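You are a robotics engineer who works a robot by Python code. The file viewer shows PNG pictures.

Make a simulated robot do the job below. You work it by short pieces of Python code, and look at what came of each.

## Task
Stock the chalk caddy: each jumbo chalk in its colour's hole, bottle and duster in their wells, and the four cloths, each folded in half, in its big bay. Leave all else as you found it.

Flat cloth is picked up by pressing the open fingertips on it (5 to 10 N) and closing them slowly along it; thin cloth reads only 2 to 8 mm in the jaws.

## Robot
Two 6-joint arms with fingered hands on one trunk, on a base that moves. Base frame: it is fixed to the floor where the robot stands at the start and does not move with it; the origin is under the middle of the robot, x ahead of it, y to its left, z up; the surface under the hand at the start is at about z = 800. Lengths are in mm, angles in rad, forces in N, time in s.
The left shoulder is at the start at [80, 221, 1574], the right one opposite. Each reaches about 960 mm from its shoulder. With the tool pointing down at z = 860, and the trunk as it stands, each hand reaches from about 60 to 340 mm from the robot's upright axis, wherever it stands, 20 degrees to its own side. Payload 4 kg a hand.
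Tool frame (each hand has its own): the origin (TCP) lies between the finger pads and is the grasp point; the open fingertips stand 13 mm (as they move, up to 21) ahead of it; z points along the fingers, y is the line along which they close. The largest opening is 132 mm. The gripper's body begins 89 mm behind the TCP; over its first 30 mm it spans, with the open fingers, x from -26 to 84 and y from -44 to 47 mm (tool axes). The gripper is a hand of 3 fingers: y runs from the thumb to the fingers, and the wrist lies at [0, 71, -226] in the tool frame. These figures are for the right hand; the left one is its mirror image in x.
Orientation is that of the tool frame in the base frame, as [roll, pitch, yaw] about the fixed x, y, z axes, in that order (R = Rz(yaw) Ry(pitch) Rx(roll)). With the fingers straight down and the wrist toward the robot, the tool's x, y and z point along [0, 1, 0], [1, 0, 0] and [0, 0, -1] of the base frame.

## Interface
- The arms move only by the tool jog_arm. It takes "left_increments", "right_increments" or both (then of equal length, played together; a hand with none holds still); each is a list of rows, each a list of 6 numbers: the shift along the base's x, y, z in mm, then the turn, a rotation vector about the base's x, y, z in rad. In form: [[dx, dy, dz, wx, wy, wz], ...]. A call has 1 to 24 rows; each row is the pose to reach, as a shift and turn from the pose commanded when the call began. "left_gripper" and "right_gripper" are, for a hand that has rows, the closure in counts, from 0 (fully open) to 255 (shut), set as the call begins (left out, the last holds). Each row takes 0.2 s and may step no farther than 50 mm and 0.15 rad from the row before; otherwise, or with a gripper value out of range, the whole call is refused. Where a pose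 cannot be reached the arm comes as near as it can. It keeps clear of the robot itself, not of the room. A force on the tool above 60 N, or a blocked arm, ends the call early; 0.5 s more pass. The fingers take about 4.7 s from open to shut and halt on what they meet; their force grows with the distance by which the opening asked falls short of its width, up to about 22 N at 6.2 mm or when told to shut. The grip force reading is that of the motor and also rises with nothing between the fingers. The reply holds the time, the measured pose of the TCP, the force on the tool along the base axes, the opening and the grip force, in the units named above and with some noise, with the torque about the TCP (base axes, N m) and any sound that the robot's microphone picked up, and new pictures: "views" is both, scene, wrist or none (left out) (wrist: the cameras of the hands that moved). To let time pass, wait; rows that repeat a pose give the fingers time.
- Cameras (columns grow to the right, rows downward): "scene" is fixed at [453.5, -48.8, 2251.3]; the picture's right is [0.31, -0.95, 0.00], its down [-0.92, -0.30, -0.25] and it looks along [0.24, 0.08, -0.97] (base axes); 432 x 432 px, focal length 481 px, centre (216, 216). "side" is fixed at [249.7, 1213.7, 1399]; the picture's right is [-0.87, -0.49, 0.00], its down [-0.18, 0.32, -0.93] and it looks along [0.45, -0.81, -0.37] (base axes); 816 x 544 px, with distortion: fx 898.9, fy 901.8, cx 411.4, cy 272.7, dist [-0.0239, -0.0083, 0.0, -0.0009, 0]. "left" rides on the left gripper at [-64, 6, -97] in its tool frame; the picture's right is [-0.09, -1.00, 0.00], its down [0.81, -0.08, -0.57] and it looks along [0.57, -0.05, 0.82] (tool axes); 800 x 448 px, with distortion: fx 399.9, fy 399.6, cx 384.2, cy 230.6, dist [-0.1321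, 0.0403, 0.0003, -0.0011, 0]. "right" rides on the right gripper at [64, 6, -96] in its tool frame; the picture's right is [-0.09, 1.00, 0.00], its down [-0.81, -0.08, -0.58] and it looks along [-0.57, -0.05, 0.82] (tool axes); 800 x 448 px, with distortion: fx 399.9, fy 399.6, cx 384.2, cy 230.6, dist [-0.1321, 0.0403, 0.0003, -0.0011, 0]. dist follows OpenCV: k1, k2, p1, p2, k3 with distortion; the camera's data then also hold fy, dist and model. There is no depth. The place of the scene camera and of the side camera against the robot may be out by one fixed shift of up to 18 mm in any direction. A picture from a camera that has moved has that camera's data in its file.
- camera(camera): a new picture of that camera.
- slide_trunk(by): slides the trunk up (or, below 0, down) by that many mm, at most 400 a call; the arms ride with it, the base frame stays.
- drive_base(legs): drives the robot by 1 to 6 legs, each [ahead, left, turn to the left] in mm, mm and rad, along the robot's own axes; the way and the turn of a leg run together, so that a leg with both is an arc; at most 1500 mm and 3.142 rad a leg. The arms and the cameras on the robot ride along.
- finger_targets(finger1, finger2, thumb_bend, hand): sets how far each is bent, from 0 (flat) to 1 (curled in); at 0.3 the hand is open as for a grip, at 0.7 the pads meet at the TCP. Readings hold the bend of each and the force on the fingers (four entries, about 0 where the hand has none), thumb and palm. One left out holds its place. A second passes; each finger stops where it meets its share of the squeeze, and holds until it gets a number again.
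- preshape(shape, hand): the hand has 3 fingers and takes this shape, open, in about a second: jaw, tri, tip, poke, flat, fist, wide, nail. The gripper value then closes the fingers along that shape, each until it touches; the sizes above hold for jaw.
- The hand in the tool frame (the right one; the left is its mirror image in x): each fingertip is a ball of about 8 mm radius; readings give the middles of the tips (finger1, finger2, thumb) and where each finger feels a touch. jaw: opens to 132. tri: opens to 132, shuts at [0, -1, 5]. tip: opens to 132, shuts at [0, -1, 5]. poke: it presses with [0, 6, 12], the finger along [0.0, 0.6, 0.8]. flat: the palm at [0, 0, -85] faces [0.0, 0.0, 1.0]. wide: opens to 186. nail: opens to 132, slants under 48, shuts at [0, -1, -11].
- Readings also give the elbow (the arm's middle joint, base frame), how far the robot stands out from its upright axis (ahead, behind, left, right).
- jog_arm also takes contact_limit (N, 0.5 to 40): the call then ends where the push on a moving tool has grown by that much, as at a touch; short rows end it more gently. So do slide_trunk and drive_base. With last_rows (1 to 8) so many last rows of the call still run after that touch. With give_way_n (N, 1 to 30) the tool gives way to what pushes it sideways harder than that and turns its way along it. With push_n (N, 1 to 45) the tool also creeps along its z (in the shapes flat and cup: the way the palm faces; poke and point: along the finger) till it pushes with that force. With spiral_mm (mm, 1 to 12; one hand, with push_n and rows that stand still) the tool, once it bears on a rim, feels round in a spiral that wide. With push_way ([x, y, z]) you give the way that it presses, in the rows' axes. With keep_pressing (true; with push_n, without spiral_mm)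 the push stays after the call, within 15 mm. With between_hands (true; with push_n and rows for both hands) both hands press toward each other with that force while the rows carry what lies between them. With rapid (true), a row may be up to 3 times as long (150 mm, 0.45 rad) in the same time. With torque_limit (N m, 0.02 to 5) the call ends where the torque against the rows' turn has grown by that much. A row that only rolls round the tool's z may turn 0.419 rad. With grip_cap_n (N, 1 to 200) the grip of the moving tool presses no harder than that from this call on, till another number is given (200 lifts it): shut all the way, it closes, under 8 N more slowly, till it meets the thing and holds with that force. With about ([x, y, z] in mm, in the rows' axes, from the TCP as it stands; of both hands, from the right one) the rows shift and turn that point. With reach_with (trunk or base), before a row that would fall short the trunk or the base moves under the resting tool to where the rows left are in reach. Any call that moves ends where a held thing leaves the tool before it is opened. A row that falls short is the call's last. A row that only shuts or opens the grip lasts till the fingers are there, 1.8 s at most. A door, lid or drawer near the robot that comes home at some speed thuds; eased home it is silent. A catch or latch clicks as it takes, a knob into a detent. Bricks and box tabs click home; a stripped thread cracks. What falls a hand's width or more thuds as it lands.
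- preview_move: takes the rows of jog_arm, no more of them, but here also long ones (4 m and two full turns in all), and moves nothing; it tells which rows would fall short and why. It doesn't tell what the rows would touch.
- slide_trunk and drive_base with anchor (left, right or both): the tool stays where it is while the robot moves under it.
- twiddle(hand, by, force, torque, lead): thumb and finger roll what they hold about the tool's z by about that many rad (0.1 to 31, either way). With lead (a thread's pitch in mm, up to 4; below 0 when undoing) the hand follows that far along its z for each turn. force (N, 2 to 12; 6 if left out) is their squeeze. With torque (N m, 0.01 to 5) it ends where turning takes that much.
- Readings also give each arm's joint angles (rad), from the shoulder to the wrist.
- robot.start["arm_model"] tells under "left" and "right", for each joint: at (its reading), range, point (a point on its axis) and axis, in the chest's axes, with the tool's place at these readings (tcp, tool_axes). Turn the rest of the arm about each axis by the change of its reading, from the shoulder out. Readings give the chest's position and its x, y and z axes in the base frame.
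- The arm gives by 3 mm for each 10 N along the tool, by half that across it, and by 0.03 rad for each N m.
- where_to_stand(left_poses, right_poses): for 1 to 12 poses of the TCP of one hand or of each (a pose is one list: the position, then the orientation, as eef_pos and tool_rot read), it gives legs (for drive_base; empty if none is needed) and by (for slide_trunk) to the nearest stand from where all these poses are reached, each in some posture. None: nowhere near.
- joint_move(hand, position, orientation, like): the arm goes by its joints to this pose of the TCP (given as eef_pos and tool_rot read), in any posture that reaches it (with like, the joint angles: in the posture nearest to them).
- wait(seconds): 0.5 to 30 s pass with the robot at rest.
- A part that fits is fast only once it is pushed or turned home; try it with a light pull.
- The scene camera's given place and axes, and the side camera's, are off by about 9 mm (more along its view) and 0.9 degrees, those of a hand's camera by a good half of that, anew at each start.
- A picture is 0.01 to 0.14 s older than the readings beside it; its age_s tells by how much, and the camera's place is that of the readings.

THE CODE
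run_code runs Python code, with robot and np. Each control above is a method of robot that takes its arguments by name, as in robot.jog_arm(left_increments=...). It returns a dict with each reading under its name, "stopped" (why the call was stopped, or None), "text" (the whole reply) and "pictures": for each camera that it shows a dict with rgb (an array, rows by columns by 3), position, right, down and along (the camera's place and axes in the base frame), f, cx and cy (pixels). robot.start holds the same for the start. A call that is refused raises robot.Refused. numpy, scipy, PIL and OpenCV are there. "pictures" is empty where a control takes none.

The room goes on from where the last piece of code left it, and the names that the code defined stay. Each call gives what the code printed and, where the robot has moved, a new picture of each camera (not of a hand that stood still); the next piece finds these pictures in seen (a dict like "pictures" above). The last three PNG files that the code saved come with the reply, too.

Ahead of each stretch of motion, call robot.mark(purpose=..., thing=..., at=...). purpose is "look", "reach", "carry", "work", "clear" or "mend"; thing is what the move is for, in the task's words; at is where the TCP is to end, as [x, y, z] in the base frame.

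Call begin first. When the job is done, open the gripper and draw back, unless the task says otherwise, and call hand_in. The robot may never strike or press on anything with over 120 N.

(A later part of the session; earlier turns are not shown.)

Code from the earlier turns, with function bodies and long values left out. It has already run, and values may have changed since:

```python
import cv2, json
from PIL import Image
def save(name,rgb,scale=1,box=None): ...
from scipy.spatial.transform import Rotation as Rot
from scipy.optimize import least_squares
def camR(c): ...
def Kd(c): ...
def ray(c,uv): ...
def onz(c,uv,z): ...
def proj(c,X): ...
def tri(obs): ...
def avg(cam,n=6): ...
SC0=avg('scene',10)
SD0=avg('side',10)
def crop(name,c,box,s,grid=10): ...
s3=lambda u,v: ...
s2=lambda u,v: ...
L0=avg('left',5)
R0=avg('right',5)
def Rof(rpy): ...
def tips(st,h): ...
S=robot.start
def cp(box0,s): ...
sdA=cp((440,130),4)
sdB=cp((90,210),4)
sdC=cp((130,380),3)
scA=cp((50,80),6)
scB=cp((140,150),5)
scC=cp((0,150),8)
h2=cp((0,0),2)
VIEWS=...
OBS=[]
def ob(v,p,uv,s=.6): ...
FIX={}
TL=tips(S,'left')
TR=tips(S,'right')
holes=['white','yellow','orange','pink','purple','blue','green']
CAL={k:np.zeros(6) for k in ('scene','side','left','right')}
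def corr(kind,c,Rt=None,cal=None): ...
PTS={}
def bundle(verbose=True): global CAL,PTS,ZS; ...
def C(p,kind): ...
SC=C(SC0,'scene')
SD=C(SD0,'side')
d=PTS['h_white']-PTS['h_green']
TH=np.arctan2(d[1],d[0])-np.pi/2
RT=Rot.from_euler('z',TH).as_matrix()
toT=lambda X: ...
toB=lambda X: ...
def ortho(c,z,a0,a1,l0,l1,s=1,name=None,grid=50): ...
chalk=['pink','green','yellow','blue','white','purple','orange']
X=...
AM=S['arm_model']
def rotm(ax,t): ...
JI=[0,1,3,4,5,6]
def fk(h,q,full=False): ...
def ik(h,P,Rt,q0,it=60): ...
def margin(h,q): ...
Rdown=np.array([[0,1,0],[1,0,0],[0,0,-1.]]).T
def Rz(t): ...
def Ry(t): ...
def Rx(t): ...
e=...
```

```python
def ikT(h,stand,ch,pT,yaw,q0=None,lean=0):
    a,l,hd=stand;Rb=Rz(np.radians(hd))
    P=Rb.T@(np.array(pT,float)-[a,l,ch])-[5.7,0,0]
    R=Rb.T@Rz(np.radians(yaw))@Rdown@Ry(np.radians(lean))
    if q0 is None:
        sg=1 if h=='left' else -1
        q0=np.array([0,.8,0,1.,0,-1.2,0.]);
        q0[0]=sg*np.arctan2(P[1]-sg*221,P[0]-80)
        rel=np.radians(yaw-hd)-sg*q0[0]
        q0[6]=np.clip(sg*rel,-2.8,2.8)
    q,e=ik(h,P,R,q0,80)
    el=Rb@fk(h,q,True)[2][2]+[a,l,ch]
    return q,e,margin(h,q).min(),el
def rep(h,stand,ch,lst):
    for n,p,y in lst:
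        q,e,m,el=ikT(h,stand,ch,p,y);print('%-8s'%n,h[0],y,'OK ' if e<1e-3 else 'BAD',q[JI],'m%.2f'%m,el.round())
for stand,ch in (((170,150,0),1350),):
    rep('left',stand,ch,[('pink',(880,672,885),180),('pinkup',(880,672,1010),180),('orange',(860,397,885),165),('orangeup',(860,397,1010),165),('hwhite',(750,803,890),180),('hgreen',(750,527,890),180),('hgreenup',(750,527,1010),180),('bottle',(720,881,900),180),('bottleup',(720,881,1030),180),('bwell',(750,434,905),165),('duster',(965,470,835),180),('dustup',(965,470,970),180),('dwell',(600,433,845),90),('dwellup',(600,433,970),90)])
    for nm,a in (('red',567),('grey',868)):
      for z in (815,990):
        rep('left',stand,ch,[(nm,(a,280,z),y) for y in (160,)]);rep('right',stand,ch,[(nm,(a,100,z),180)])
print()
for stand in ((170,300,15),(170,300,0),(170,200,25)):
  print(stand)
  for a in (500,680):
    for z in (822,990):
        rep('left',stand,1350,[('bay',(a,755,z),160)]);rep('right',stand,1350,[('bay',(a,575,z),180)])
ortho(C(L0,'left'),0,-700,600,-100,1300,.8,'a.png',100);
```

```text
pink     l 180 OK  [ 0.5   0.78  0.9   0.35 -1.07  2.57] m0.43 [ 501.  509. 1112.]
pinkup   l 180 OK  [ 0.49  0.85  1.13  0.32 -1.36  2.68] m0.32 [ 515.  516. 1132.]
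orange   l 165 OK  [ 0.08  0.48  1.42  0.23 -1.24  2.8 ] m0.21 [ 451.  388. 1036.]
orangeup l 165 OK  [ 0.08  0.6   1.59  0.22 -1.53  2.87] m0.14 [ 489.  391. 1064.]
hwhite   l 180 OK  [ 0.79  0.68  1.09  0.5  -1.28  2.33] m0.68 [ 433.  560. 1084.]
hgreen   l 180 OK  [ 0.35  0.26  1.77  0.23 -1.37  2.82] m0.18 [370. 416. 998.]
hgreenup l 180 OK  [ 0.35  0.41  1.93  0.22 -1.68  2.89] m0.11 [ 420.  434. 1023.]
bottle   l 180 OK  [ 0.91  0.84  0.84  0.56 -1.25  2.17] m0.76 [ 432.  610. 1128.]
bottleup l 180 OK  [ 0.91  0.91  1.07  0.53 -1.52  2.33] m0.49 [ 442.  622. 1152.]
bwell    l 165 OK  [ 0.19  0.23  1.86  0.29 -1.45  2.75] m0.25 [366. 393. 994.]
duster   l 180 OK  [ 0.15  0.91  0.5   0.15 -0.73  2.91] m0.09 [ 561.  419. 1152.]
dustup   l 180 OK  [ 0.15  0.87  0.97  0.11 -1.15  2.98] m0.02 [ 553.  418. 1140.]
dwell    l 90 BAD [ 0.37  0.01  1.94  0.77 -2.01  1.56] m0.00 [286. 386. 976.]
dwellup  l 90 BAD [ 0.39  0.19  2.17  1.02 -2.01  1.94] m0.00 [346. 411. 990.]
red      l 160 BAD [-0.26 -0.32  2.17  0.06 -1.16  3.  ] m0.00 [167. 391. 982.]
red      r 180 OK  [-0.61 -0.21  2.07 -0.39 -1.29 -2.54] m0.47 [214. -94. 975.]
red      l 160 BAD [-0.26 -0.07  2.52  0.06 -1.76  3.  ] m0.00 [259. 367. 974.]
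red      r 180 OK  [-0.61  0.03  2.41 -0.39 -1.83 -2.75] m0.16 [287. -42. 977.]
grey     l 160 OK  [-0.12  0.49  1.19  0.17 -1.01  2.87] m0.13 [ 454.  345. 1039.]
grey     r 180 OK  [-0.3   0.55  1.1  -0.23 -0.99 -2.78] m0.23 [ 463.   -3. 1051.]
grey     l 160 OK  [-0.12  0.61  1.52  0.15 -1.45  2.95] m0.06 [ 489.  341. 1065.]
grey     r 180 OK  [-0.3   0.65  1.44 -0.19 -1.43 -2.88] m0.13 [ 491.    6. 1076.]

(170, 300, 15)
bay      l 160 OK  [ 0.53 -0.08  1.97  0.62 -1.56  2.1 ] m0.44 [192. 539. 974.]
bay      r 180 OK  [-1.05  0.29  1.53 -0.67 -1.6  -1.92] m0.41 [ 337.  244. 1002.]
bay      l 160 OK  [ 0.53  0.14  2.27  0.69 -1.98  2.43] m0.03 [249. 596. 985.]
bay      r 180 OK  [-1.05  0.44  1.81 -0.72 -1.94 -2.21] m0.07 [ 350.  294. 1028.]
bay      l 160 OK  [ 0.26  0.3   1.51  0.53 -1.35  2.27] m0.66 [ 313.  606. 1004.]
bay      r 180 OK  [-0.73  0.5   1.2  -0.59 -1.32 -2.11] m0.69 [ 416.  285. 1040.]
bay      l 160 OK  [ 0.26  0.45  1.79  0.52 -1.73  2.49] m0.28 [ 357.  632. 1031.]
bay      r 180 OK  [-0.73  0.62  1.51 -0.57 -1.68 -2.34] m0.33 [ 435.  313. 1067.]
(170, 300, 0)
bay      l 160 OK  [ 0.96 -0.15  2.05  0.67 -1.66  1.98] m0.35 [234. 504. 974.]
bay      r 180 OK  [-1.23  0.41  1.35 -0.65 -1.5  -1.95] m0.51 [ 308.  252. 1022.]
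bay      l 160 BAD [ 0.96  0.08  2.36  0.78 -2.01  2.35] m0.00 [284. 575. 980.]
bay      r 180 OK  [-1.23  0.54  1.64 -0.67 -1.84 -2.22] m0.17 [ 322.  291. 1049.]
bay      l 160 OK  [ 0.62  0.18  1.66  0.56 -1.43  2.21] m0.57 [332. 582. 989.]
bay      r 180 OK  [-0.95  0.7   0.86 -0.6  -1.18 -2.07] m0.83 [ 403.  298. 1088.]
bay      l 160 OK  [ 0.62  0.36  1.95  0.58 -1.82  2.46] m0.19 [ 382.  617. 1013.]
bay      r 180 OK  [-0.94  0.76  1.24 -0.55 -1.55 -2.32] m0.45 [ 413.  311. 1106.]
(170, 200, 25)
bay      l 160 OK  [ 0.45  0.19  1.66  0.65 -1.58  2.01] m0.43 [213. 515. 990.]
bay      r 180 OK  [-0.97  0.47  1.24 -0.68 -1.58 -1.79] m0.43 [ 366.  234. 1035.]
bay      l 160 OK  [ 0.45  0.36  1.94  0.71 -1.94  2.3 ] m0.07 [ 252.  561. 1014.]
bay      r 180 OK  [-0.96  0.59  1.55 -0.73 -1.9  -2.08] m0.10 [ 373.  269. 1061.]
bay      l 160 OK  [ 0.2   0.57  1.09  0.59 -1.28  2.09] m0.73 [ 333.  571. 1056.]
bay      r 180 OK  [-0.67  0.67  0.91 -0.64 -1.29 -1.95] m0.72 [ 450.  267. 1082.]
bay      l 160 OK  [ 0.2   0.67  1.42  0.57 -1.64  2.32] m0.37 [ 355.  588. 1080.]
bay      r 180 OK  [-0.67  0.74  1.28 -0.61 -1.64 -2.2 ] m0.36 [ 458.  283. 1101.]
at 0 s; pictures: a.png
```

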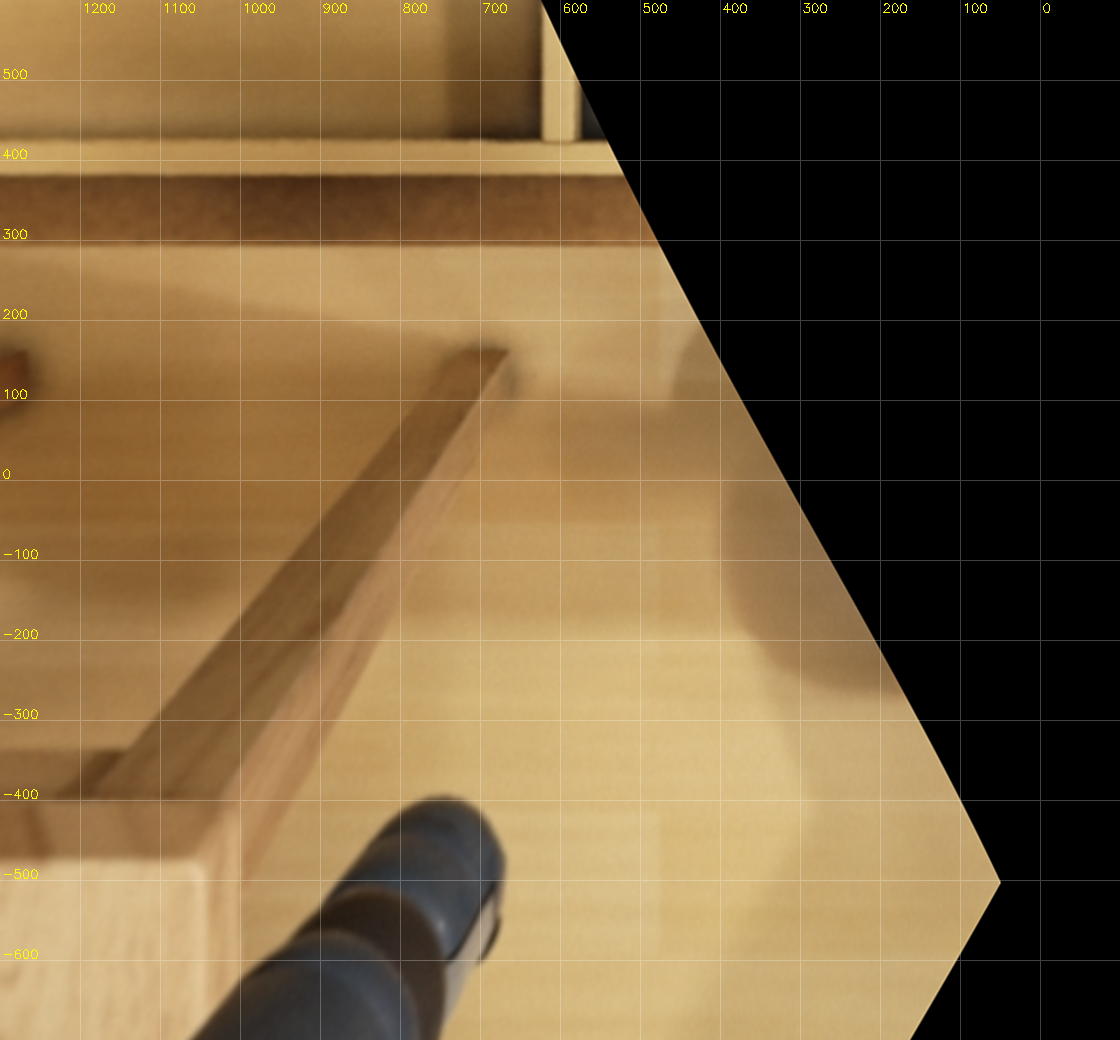

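```python
from scipy.spatial.transform import Slerp
ST=dict(S)
def upd(r,show=True):
    global ST
    ST.update({k:v for k,v in r.items() if k not in('pictures',)})
    if show: stat(r)
    return r
def pose(h): return np.array(ST[h+'_eef_pos'],float),Rof(ST[h+'_tool_rot'])
def RTy(yaw,lean=0): return RT@Rz(np.radians(yaw))@Rdown@Ry(np.radians(lean))
def PT(p,yaw,lean=0): return toB(p),RTy(yaw,lean)
def standT():
    x,y,hd=ST['robot x, y, heading'];p=toT([x,y,0]);return p[0],p[1],np.degrees(hd-TH)
def stat(r=None,hands=('left','right')):
    print('t',ST['time_s'],'stopped:',(r or ST).get('stopped'),'stand',np.round(standT(),1),'chest',ST['chest position'][2])
    for h in hands:
        p,R=pose(h);Rt=RT.T@R
        print(' ',h,'T',toT(p).round(1),'yaw %.1f'%np.degrees(np.arctan2(Rt[1,1],Rt[0,1])),'z',Rt[:,2].round(3).tolist(),'F',toT(ST[h+'_force']).round(1),'open',ST[h+'_opening'],'grip',ST[h+'_grip_force'],'q',np.array(ST[h+'_joint angles'])[JI])
def rows_of(h,poses):
    p0,R0_=pose(h);out=[];prev=np.zeros(3)
    for p,R in poses:
        w=Rot.from_matrix(R@R0_.T).as_rotvec();n=np.linalg.norm(w)
        if n>1e-6:
            w2=w*(1-2*np.pi/n)
            if np.linalg.norm(w2-prev)<np.linalg.norm(w-prev): w=w2
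        prev=w;out.append([float(v) for v in np.concatenate([p-p0,w])])
    return out
def steps(rows):
    r=np.vstack([np.zeros(6),rows]);R=Rot.from_rotvec(r[:,3:])
    return np.linalg.norm(np.diff(r[:,:3],axis=0),axis=1).max().round(1),(R[1:]*R[:-1].inv()).magnitude().max().round(3)
def chestfr():
    return np.array(ST['chest position'],float),np.array(ST['chest axes'],float).T
def fkB(h,q):
    c,A=chestfr();p,R=fk(h,q);return c+A@p,A@R
def jpath(h,q1,n):
    q0=np.array(ST[h+'_joint angles']);p0,R0_=pose(h);pf,Rf=fkB(h,q0)
    out=[]
    for s in np.linspace(0,1,n+1)[1:]:
        p,R=fkB(h,q0+(q1-q0)*s);out.append((p+(p0-pf)*(1-s),R))
    return out
STAND1=(180,150,0);CH1=1360
qL=ikT('left',STAND1,CH1,(880,672,985),180)[0];qR=ikT('right',STAND1,CH1,(720,0,1020),170)[0];print(qL,qR)
pl=jpath('left',qL,24);pr=jpath('right',qR,24)
rl=rows_of('left',pl);rr=rows_of('right',pr);print(steps(rl),steps(rr))
for a,b in list(zip(pl,pr))[::3]: print(a[0].round(),a[1][:,2],b[0].round(),b[1][:,2])
print(robot.preview_move(left_increments=rl,right_increments=rr)['text'])
```

```text
[ 0.5   0.79  0.    1.14  0.32 -1.31  2.66] [-0.21  0.29  0.    2.13 -0.25 -1.76 -2.89]
(np.float64(22.7), np.float64(0.141)) (np.float64(19.3), np.float64(0.138))
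[601. 362. 961.] [ 0.05  0.07 -1.  ] [ 636. -223.  990.] [ 0.05  0.07 -1.  ]
[636. 411. 987.] [ 0.15  0.27 -0.95] [ 661. -182. 1015.] [ 0.15  0.26 -0.95]
[ 657.  455. 1019.] [ 0.15  0.44 -0.88] [ 668. -146. 1049.] [ 0.16  0.42 -0.89]
[ 665.  492. 1053.] [ 0.08  0.55 -0.83] [ 657. -119. 1084.] [ 0.1   0.52 -0.85]
[ 665.  517. 1084.] [-0.03  0.56 -0.82] [ 635. -103. 1117.] [ 0.    0.54 -0.84]
[ 665.  530. 1112.] [-0.13  0.49 -0.86] [ 607. -101. 1148.] [-0.08  0.47 -0.88]
[ 670.  532. 1139.] [-0.16  0.34 -0.93] [ 579. -112. 1177.] [-0.12  0.33 -0.94]
[ 684.  527. 1170.] [-0.1   0.14 -0.99] [ 553. -132. 1208.] [-0.07  0.14 -0.99]
every row is in reach
left fingertips at the last pose, as now bent (base frame): [[623.0, 534.0, 1193.0], [623.0, 510.0, 1193.0], [772.0, 522.0, 1193.0]]
right fingertips at the last pose, as now bent (base frame): [[461.0, -149.0, 1229.0], [466.0, -125.0, 1229.0], [610.0, -163.0, 1229.0]]
at 0 s; pictures: scene, side
```

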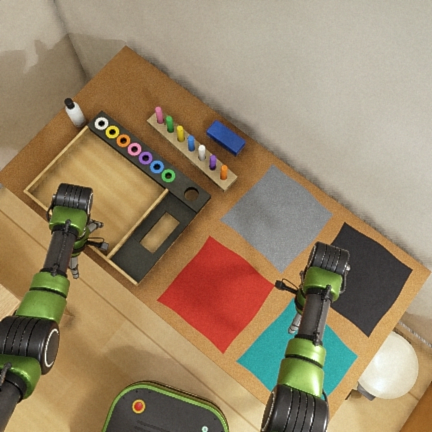

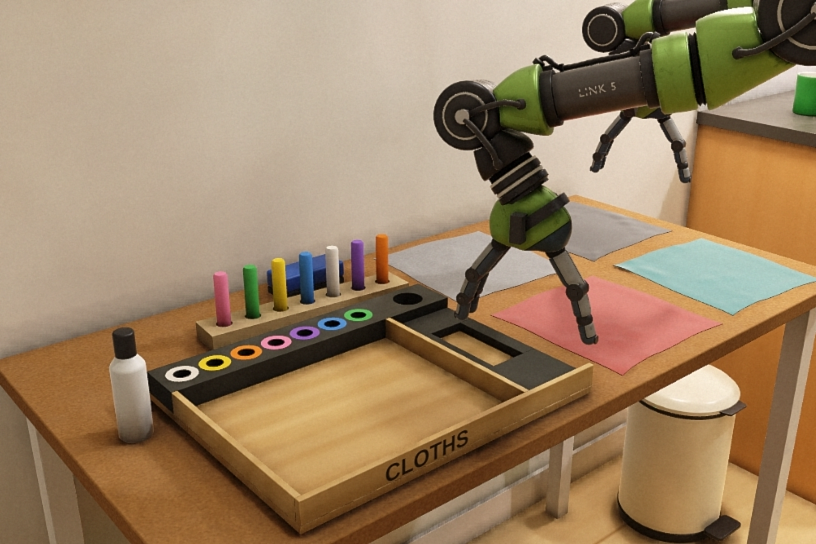

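```python
def mark(purpose,thing,pT): robot.mark(purpose=purpose,thing=thing,at=[float(v) for v in toB(pT).round(1)])
def leg_to(a,l,hd):
    x,y,h0=ST['robot x, y, heading'];t=toB([a,l,0])[:2]-[x,y];th=np.radians(hd)+TH-h0
    d=Rz(-h0)[:2,:2]@t
    V=np.eye(2) if abs(th)<1e-4 else np.array([[np.sin(th),-(1-np.cos(th))],[1-np.cos(th),np.sin(th)]])/th
    u=np.linalg.solve(V,d);return [float(u[0]),float(u[1]),float(th)]
mark('reach','pink jumbo chalk',(880,672,985))
r=upd(robot.jog_arm(left_increments=rl,right_increments=rr,left_gripper=160))
print(ST['left_fingertips'])
leg=leg_to(*STAND1);print(leg)
r=upd(robot.drive_base(legs=[leg]));print(r['text'])
```

```text
t 6.1 stopped: None stand [ 0.1  0.1 20.8] chest 1573.5
  left T [ 466.1  734.6 1197.1] yaw -159.4 z [-0.009, -0.001, -1.0] F [-1.2  0.2  0.6] open 48.4 grip 0.1 q [ 0.5   0.78  1.18  0.32 -1.34  2.66]
  right T [ 554.4   50.7 1233.1] yaw -169.4 z [-0.008, -0.006, -1.0] F [ 0.8  0.2 -0.1] open 131.9 grip 0.0 q [-0.21  0.29  2.15 -0.25 -1.78 -2.89]
[[-11.1, 32.2, 5.3], [11.9, 31.8, 5.1], [0.6, -34.0, 4.3]]
[205.13150882162884, 115.61146010089875, -0.36250328325112235]
t 8.8 stopped: None stand [178.7 149.2   0. ] chest 1573.5
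  left T [ 873.6  672.9 1198.2] yaw 180.0 z [-0.009, 0.002, -1.0] F [-0.5  0.5  0.3] open 48.4 grip 0.0 q [ 0.5   0.77  1.19  0.32 -1.34  2.66]
  right T [ 714.6    1.1 1234. ] yaw 169.9 z [-0.007, -0.003, -1.0] F [ 0.7  0.2 -0.7] open 131.9 grip 0.0 q [-0.21  0.29  2.15 -0.25 -1.78 -2.89]
time_s: 8.8
left_eef_pos: [1055.5, 319.4, 1198.2]
left_tool_rot: [3.133, 0.002, -1.934]
left_force: [-0.3, 0.7, 0.3]
left_ft_torque: [-0.09, -0.04, 0.0]
left_opening: 48.4
left_grip_force: 0.0
left_shape: jaw
left_bend: [0.55, 0.55, 0.55]
left_finger forces: [0.0, 0.1, 0.1, 0.0, 0.0, 0.1]
left_fingertips: [[-11.1, 32.2, 5.3], [11.9, 31.8, 5.1], [0.6, -34.0, 4.3]]
left_joint angles: [0.504, 0.773, 0.0, 1.187, 0.321, -1.344, 2.662]
left_elbow: [660.0, 296.0, 1332.0]
right_eef_pos: [668.5, -252.4, 1234.0]
right_tool_rot: [3.135, -0.004, -2.11]
right_force: [0.7, -0.1, -0.7]
right_ft_torque: [0.01, 0.11, -0.02]
right_opening: 131.9
right_grip_force: 0.0
right_shape: jaw
right_bend: [0.3, 0.3, 0.3]
right_finger forces: [0.0, 0.0, 0.1, 0.1, 0.1, 0.0]
right_fingertips: [[11.6, 73.9, 4.9], [-11.7, 74.1, 5.2], [-0.6, -75.2, 4.2]]
right_joint angles: [-0.211, 0.286, 0.0, 2.152, -0.253, -1.778, -2.889]
right_elbow: [359.0, -179.0, 1225.0]
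trunk travel left (down, up): [-826.0, 14.0]
robot x, y, heading: [220.0, 76.1, -0.362]
stands out: [770.0, 290.0, 610.0, 300.0]
chest position: [224.9, 76.7, 1573.5]
chest axes: [[0.9357, -0.3529, -0.0021], [0.3529, 0.9357, -0.0008], [0.0022, 0.0, 1.0]]
at 9 s; pictures: scene, right, left, side
```

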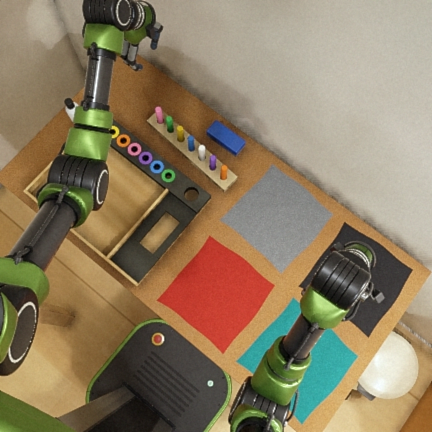

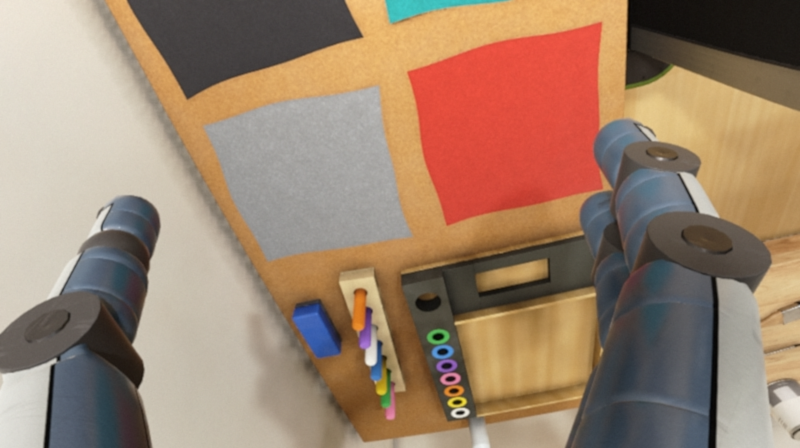

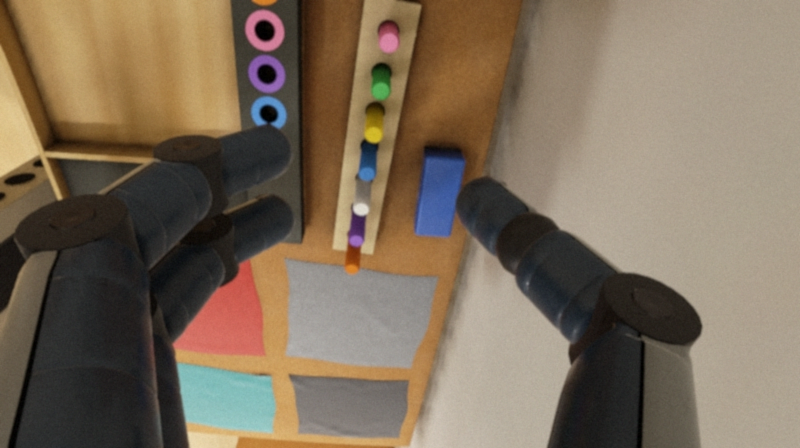

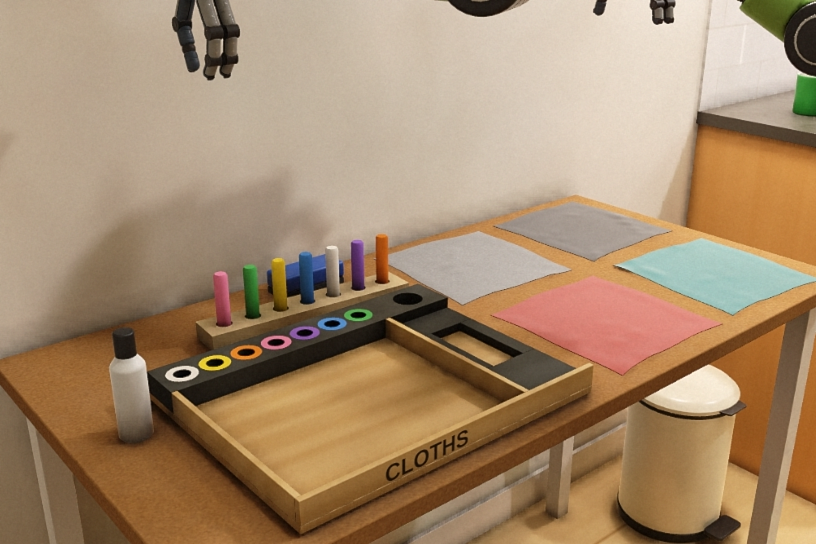

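```python
L1=avg('left',5);R1=avg('right',5);SD1=avg('side',6);SC1=avg('scene',6);ST1=dict(ST)
crop('a.png',L1,(200,0,520,448),3,20)
crop('b.png',R1,(160,0,640,448),3,20)
crop('c.png',SD1,(150,0,270,100),8,10)
T=tips(ST,'left');print(proj(C(SD1,'side'),T),proj(C(L1,'left'),T))
```

```text
[[209.11  71.32]
 [225.16  69.22]
 [193.06  63.49]] [[257.08 148.28]
 [264.21 216.9 ]
 [480.36 203.48]]
at 9 s; pictures: a.png, b.png, c.png
```

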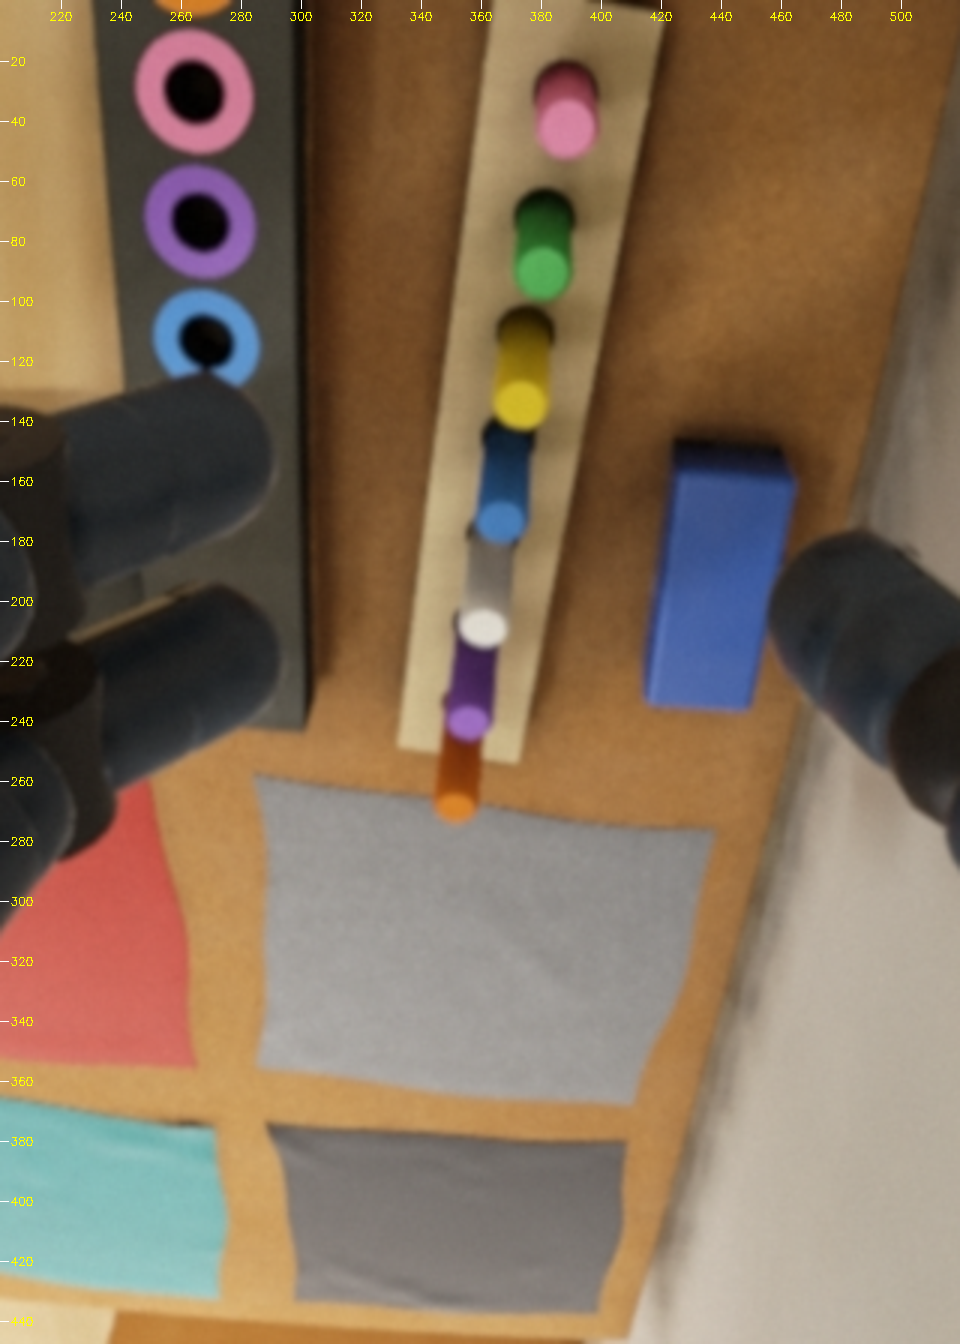

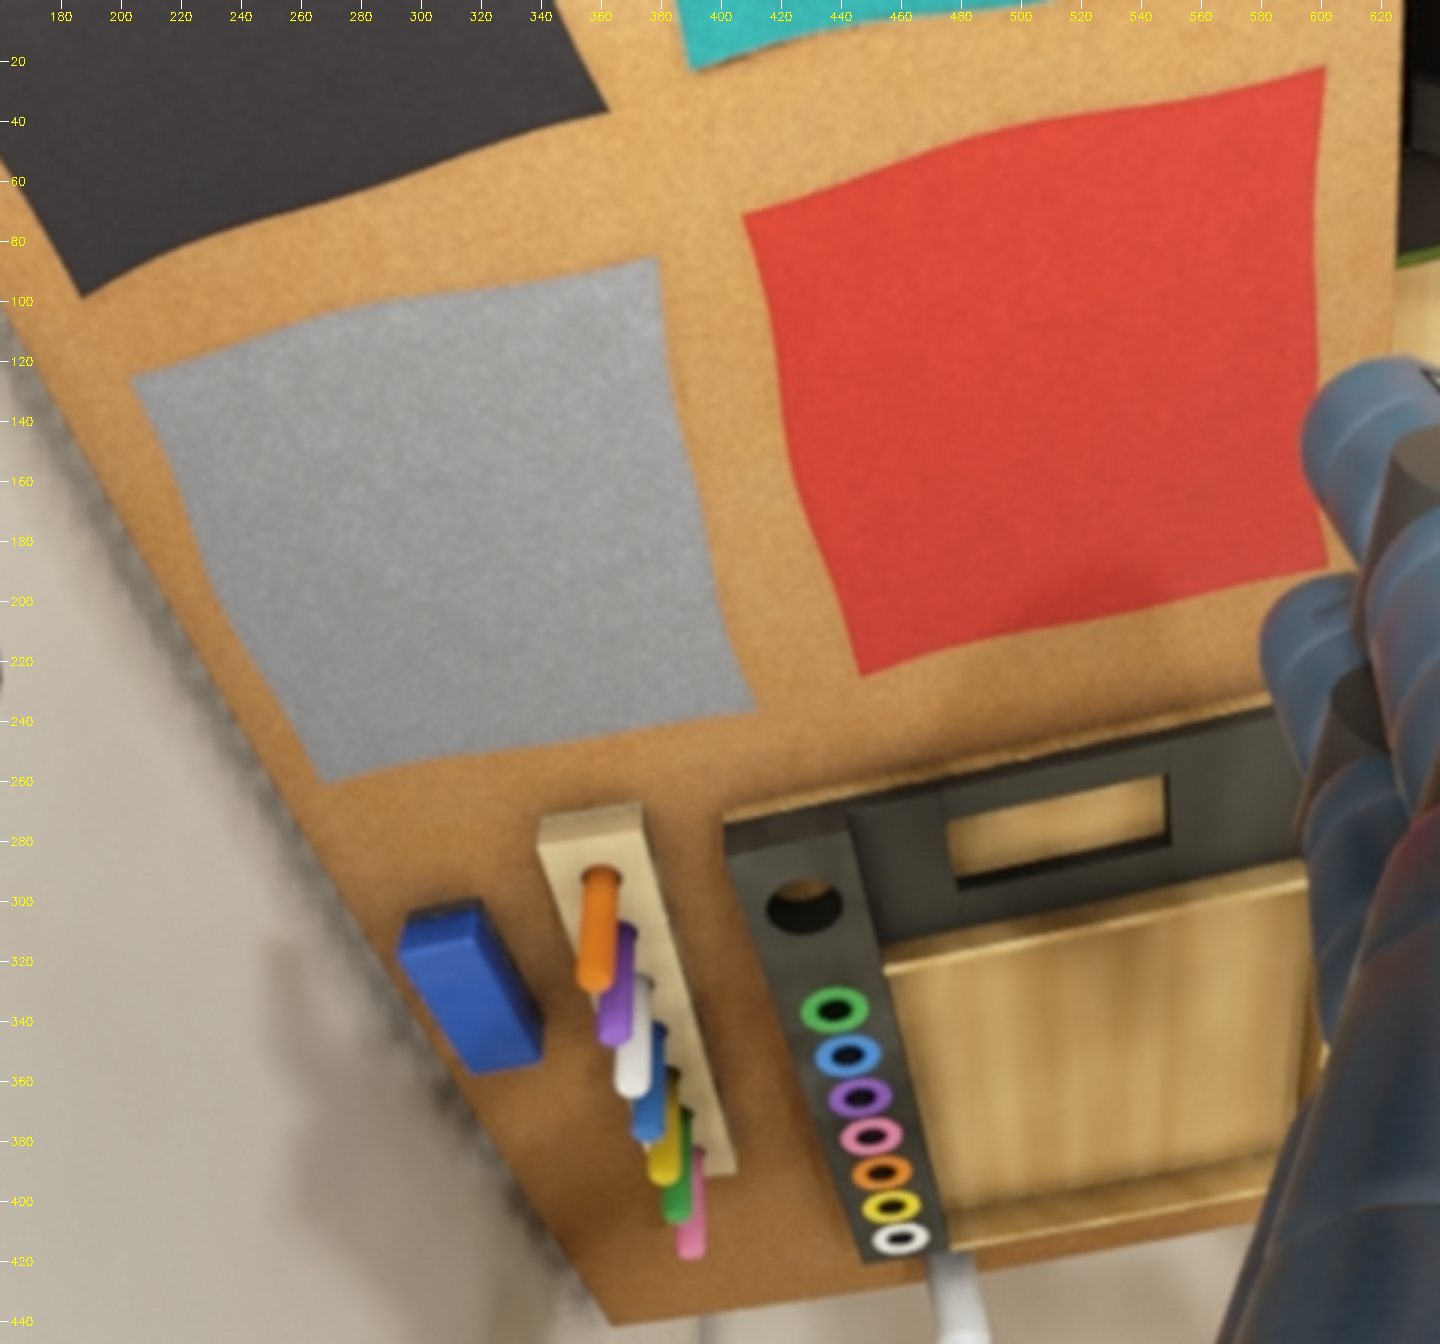

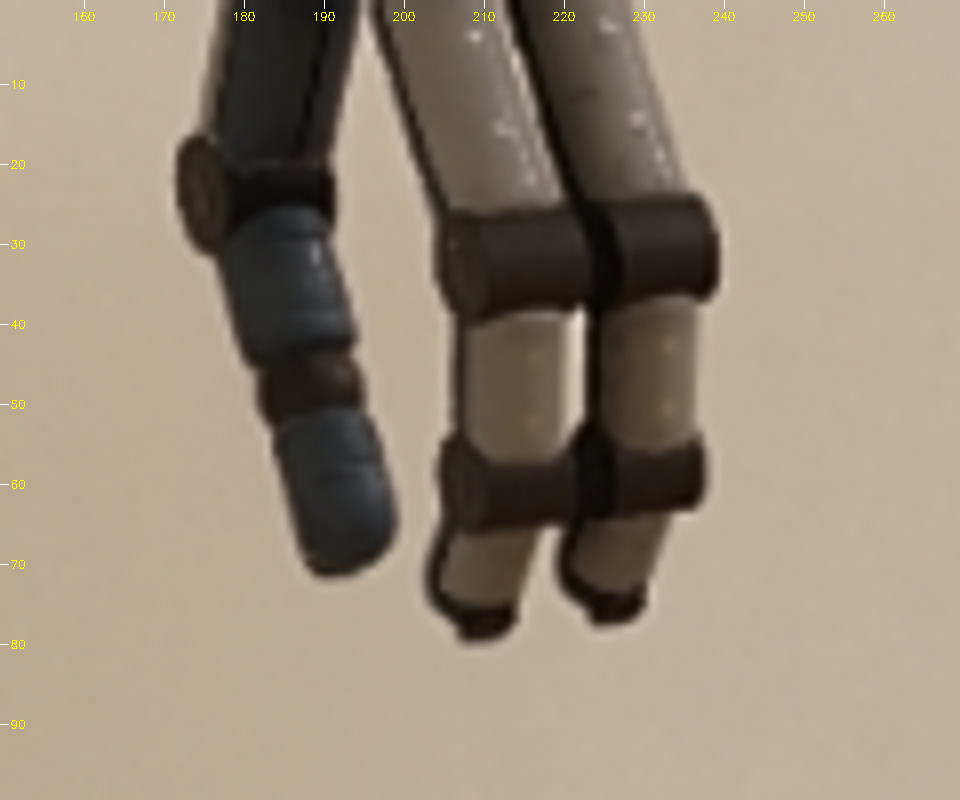

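```python
VIEWS['L1']=('left',L1,None);VIEWS['R1']=('right',R1,None)
l1=cp((200,0),3);r1=cp((160,0),3);sdD=cp((150,0),8)
for n,p in (('h_pink',(194,92)),('h_purple',(200.5,222)),('h_blue',(206.5,341)),('h_blockfr',(306,730)),('t_red_fr',(197,1069)),('t_grey_fr',(634,1104)),('t_blk_fl',(627,1140)),('t_blk_nl',(266,1123)),('t_blk_nr',(296,1300)),('t_teal_fr',(219,1298)),('t_grey_nl',(254,773)),('t_grey_fl',(714,829)),('t_grey_nr',(257,1067)),('t_blk_fr',(599,1312))): ob('L1',n,l1(*p),.7)
for n,p in (('h_bottle',(804.5,906)),('h_green',(835,1010)),('h_blue',(848,1055.5)),('h_purple',(860,1098)),('h_pink',(871,1136.5)),('h_orange',(881.5,1173)),('h_yellow',(891.5,1207)),('h_white',(900.5,1238.5)),('t_red_fl',(861,678)),('t_red_fr',(742,215)),('t_red_nr',(1327,65)),('t_red_nl',(1329,567)),('t_grey_fr',(130,378)),('t_grey_nr',(658,257)),('t_grey_nl',(759,710)),('t_grey_fl',(323,785)),('t_blk_fl',(81,298)),('t_blk_nl',(611,112)),('teal_fl',(691,71))): ob('R1',n,r1(*p),.7)
for n,p in (('t_grey_nl',(398,351)),('t_grey_fl',(662,69)),('t_grey_nr',(706,619)),('t_blk_fr',(1365,599))): ob('sc',n,scB(*p))
for n,a,b,c in zip(chalk,[(649,175),(713,231),(779,289),(844,348),(911,405),(979,465),(1046,524)],[(521,255),(639,228),(753,201),(862,175),(968,151),(1070,127),(1168,104)],[(566.5,128),(542,274),(520.5,405),(501,522),(484,628),(468.5,723),(455,808)]):
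    ob('sc','k'+n,scA(*a),.6);ob('sd','k'+n,sdB(*b),.5);ob('L1','k'+n,l1(*c),.5)
T=tips(ST1,'left')
for i in range(3): FIX['la%d'%i]=T[i]
ob('sd','la2',sdD(343,522),1);ob('sd','la0',sdD(478,572),1.2);ob('sd','la1',sdD(608,556),1.2)
bundle(False)
def showT(pref):
    for n in sorted(PTS):
        if n.startswith(pref): print(n,toT(PTS[n]).round(1))
print(CAL,ZS);showT(('h_','k'))
mark('reach','pink jumbo chalk',(874,672,975))
r=upd(robot.slide_trunk(by=-220))
L2=avg('left',5);SD2=avg('side',5);ST2=dict(ST)
crop('a.png',L2,(0,0,800,448),2,50)
c=C(L2,'left');print(proj(c,[PTS['k'+n] for n in chalk]))
```

```text
{'scene': array([-3.31,  3.06, 12.94, -0.01, -0.02,  0.  ]), 'side': array([ 3.18, 14.29,  4.38,  0.01,  0.  ,  0.  ]), 'left': array([ 4.  ,  5.33, -0.09, -0.  , -0.  , -0.  ]), 'right': array([ 6.6 ,  2.93,  3.38, -0.  ,  0.  ,  0.  ])} [802.46 843.48 842.28]
h_blockfl [782.1 833.3 843.4]
h_blockfr [783.8 383.9 843.4]
h_blocknr [715.6 385.2 843.5]
h_blue [750.3 571.9 843.5]
h_bottle [750.  433.7 843.5]
h_green [750.4 526.1 843.5]
h_orange [750.4 709.9 843.5]
h_pink [750.6 664.  843.5]
h_purple [750.4 618.  843.5]
h_white [750.7 801.9 843.5]
h_yellow [750.7 756.  843.5]
kblue [870.6 533.6 904. ]
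kgreen [877.9 624.9 903.6]
korange [859.8 396.2 904. ]
kpink [881.5 670.9 903.6]
kpurple [863.4 441.8 903.9]
kwhite [867.  487.6 903.8]
kyellow [874.3 579.  903.7]
t 12.2 stopped: None stand [178.6 149.1   0. ] chest 1353.9
  left T [873.9 673.  978.4] yaw 180.0 z [-0.009, 0.002, -1.0] F [-0.2  0.7  0.3] open 48.4 grip 0.0 q [ 0.5   0.78  1.19  0.32 -1.34  2.66]
  right T [ 715.3    1.4 1014.2] yaw 169.9 z [-0.009, -0.002, -1.0] F [ 0.4 -0.4 -0.2] open 131.9 grip 0.1 q [-0.21  0.29  2.15 -0.25 -1.78 -2.89]
[[390.56 122.18]
 [374.63 208.21]
 [362.37 275.6 ]
 [352.51 328.39]
 [345.   370.59]
 [338.73 404.94]
 [333.66 433.12]]
at 12 s; pictures: scene, right, left, side, a.png
```

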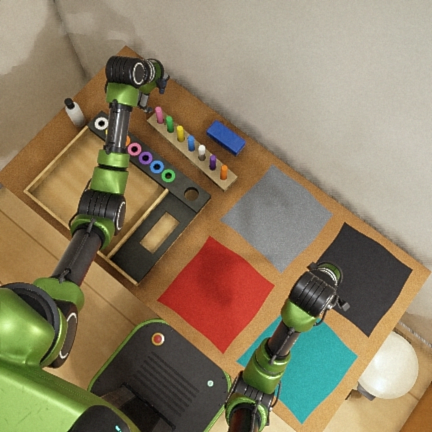

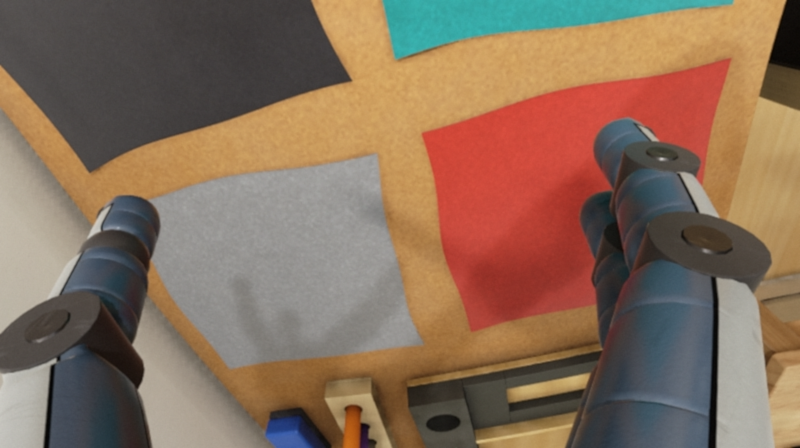

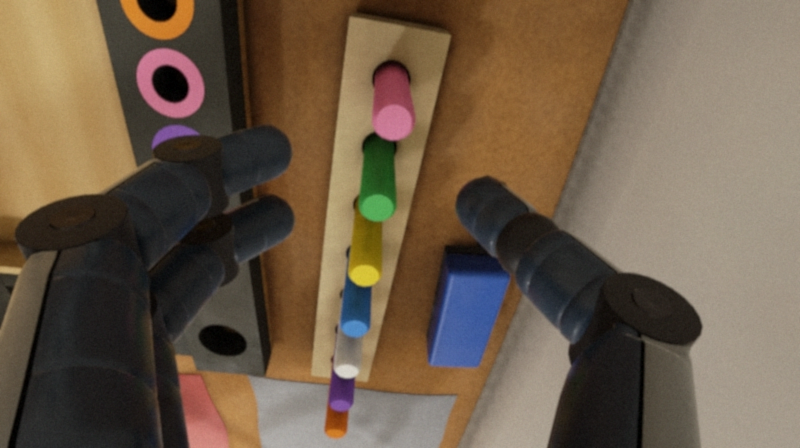

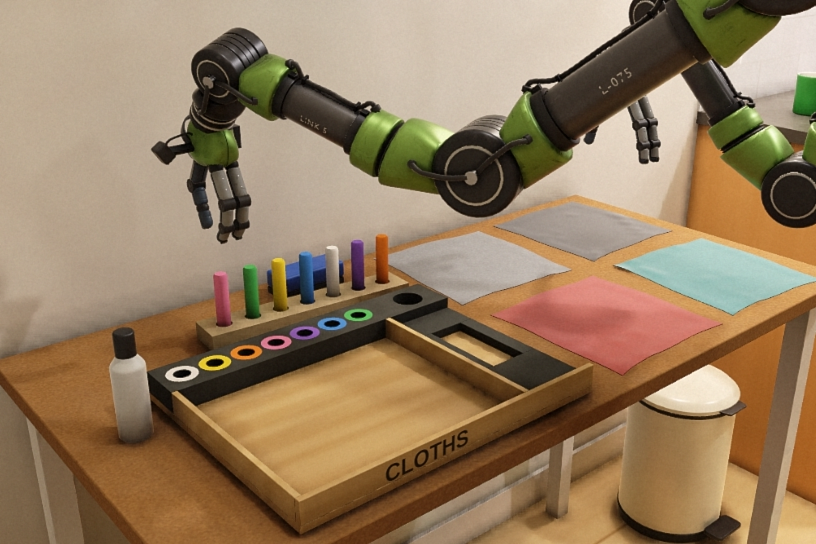

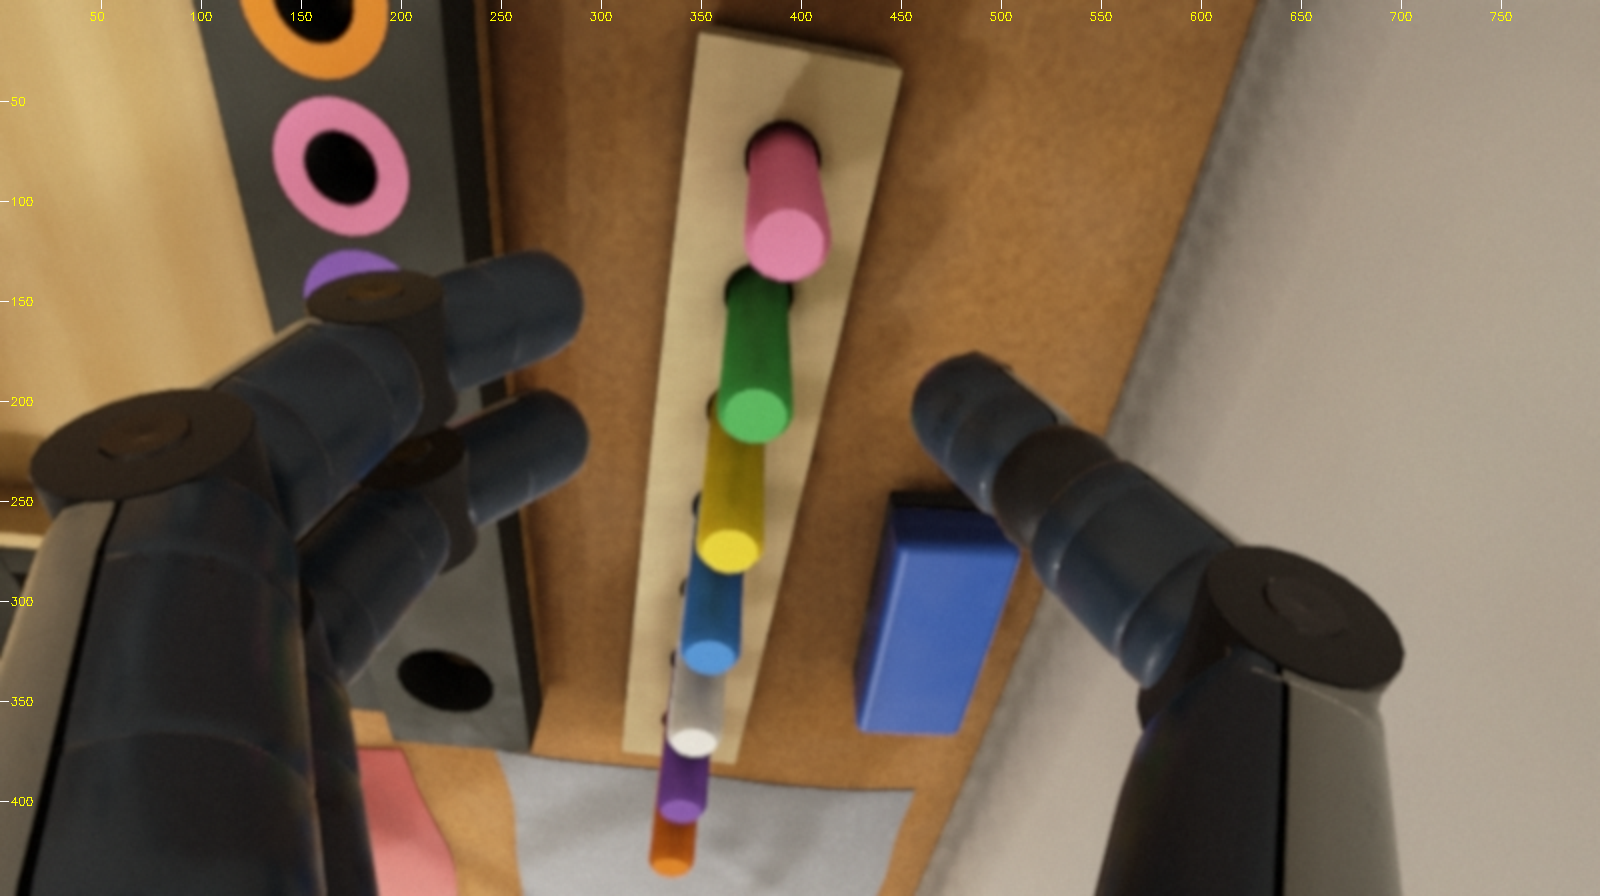

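```python
VIEWS['L2']=('left',L2,None)
for n,p in zip(chalk,[(787,244),(755,414),(729,551),(709,657),(693,742),(681,810),(670,867)]): ob('L2','k'+n,h2(*p),.6)
ob('L2','h_pink',h2(341,167),.6);ob('L2','h_bottle',h2(445.5,680),.7);ob('L2','h_blockfr',h2(529,752),.8)
bundle(False);print(CAL,ZS);showT(('h_','k'))
c=C(L2,'left')
dia=lambda c,a,b,z:np.linalg.norm(onz(c,a,z)-onz(c,b,z))
print('chalk',dia(c,h2(745,240),h2(830,240),902),dia(c,h2(718,408),h2(793,408),902),'hole',dia(c,h2(304,162),h2(378,172),843.5),dia(c,h2(335,130),h2(348,205),843.5),'bwell',dia(c,h2(397,674),h2(494,686),843.5),'rackhole',dia(c,h2(745,157),h2(821,157),826.5))
def path(h,way,step=30,rot=.12,start=None):
    """smooth path through waypoints [(p,R),...] with rounded corners"""
    pts=[start or pose(h)]+list(way);out=[]
    for (p0,Ra),(p1,Rb) in zip(pts[:-1],pts[1:]):
        ang=Rot.from_matrix(Rb@Ra.T).as_rotvec();n=max(1,int(np.ceil(max(np.linalg.norm(p1-p0)/step,np.linalg.norm(ang)/rot))))
        for s in np.linspace(0,1,n+1)[1:]: out.append((p0+(p1-p0)*s,Rot.from_rotvec(ang*s).as_matrix()@Ra))
    return out
def jog(L=None,R=None,show=True,**kw):
    if L is not None: kw['left_increments']=rows_of('left',L)
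    if R is not None: kw['right_increments']=rows_of('right',R)
    r=upd(robot.jog_arm(**kw),False)
    if show: stat(r,[h for h,x in(('left',L),('right',R)) if x is not None])
    return r
def grip(h,v,n=1,**kw):
    kw[h+'_increments']=[[0]*6]*n;kw[h+'_gripper']=v
    r=upd(robot.jog_arm(**kw),False);stat(r,[h]);print('  tips',ST[h+'_fingertips'],ST[h+'_finger forces']);return r
def tcp_for(pT,yaw,off):
    R=RTy(yaw);return toB(pT)-R@np.array(off,float),R
k=toT(PTS['kpink']);g=tcp_for([k[0],k[1],872],180,[.5,1.5,0])
mark('reach','pink jumbo chalk',toT(g[0]))
jog(path('left',[(g[0]+[0,0,50],g[1]),(g[0]+[0,0,10],g[1]),g],30))
```

```text
{'scene': array([-3.83,  3.45, 12.61, -0.01, -0.02,  0.  ]), 'side': array([ 2.92, 14.48,  3.5 ,  0.01,  0.  ,  0.  ]), 'left': array([ 3.32,  5.72, -0.36, -0.01, -0.  , -0.01]), 'right': array([ 6.76,  2.96,  3.42, -0.  ,  0.01,  0.  ])} [801.91 842.89 841.78]
h_blockfl [782.9 833.6 842.8]
h_blockfr [784.3 383.9 842.8]
h_blocknr [716.1 385.2 842.9]
h_blue [750.9 571.9 843. ]
h_bottle [750.4 434.  842.8]
h_green [751.  526.2 843. ]
h_orange [751.1 710.  842.9]
h_pink [751.2 664.2 842.9]
h_purple [751.1 618.1 842.9]
h_white [751.5 802.1 842.9]
h_yellow [751.4 756.1 842.9]
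kblue [871.2 533.4 903.7]
kgreen [878.8 625.  902.8]
korange [860.1 396.1 903.9]
kpink [882.4 670.9 903.1]
kpurple [863.9 441.6 903.5]
kwhite [867.5 487.5 903.7]
kyellow [875.  578.9 903.4]
chalk 19.263721122296275 19.201399641075604 hole 22.640598265148324 22.327355703394314 bwell 44.915371024689755 rackhole 23.361860459798336
t 14.2 stopped: None stand [178.6 149.1   0. ] chest 1353.8
  left T [884.6 671.6 871. ] yaw 180.0 z [-0.0, -0.002, -1.0] F [-0.6  0.2  0.2] open 48.4 grip 0.1 q [ 0.5   0.75  0.91  0.36 -1.05  2.56]
at 14 s; pictures: scene, left, side
```

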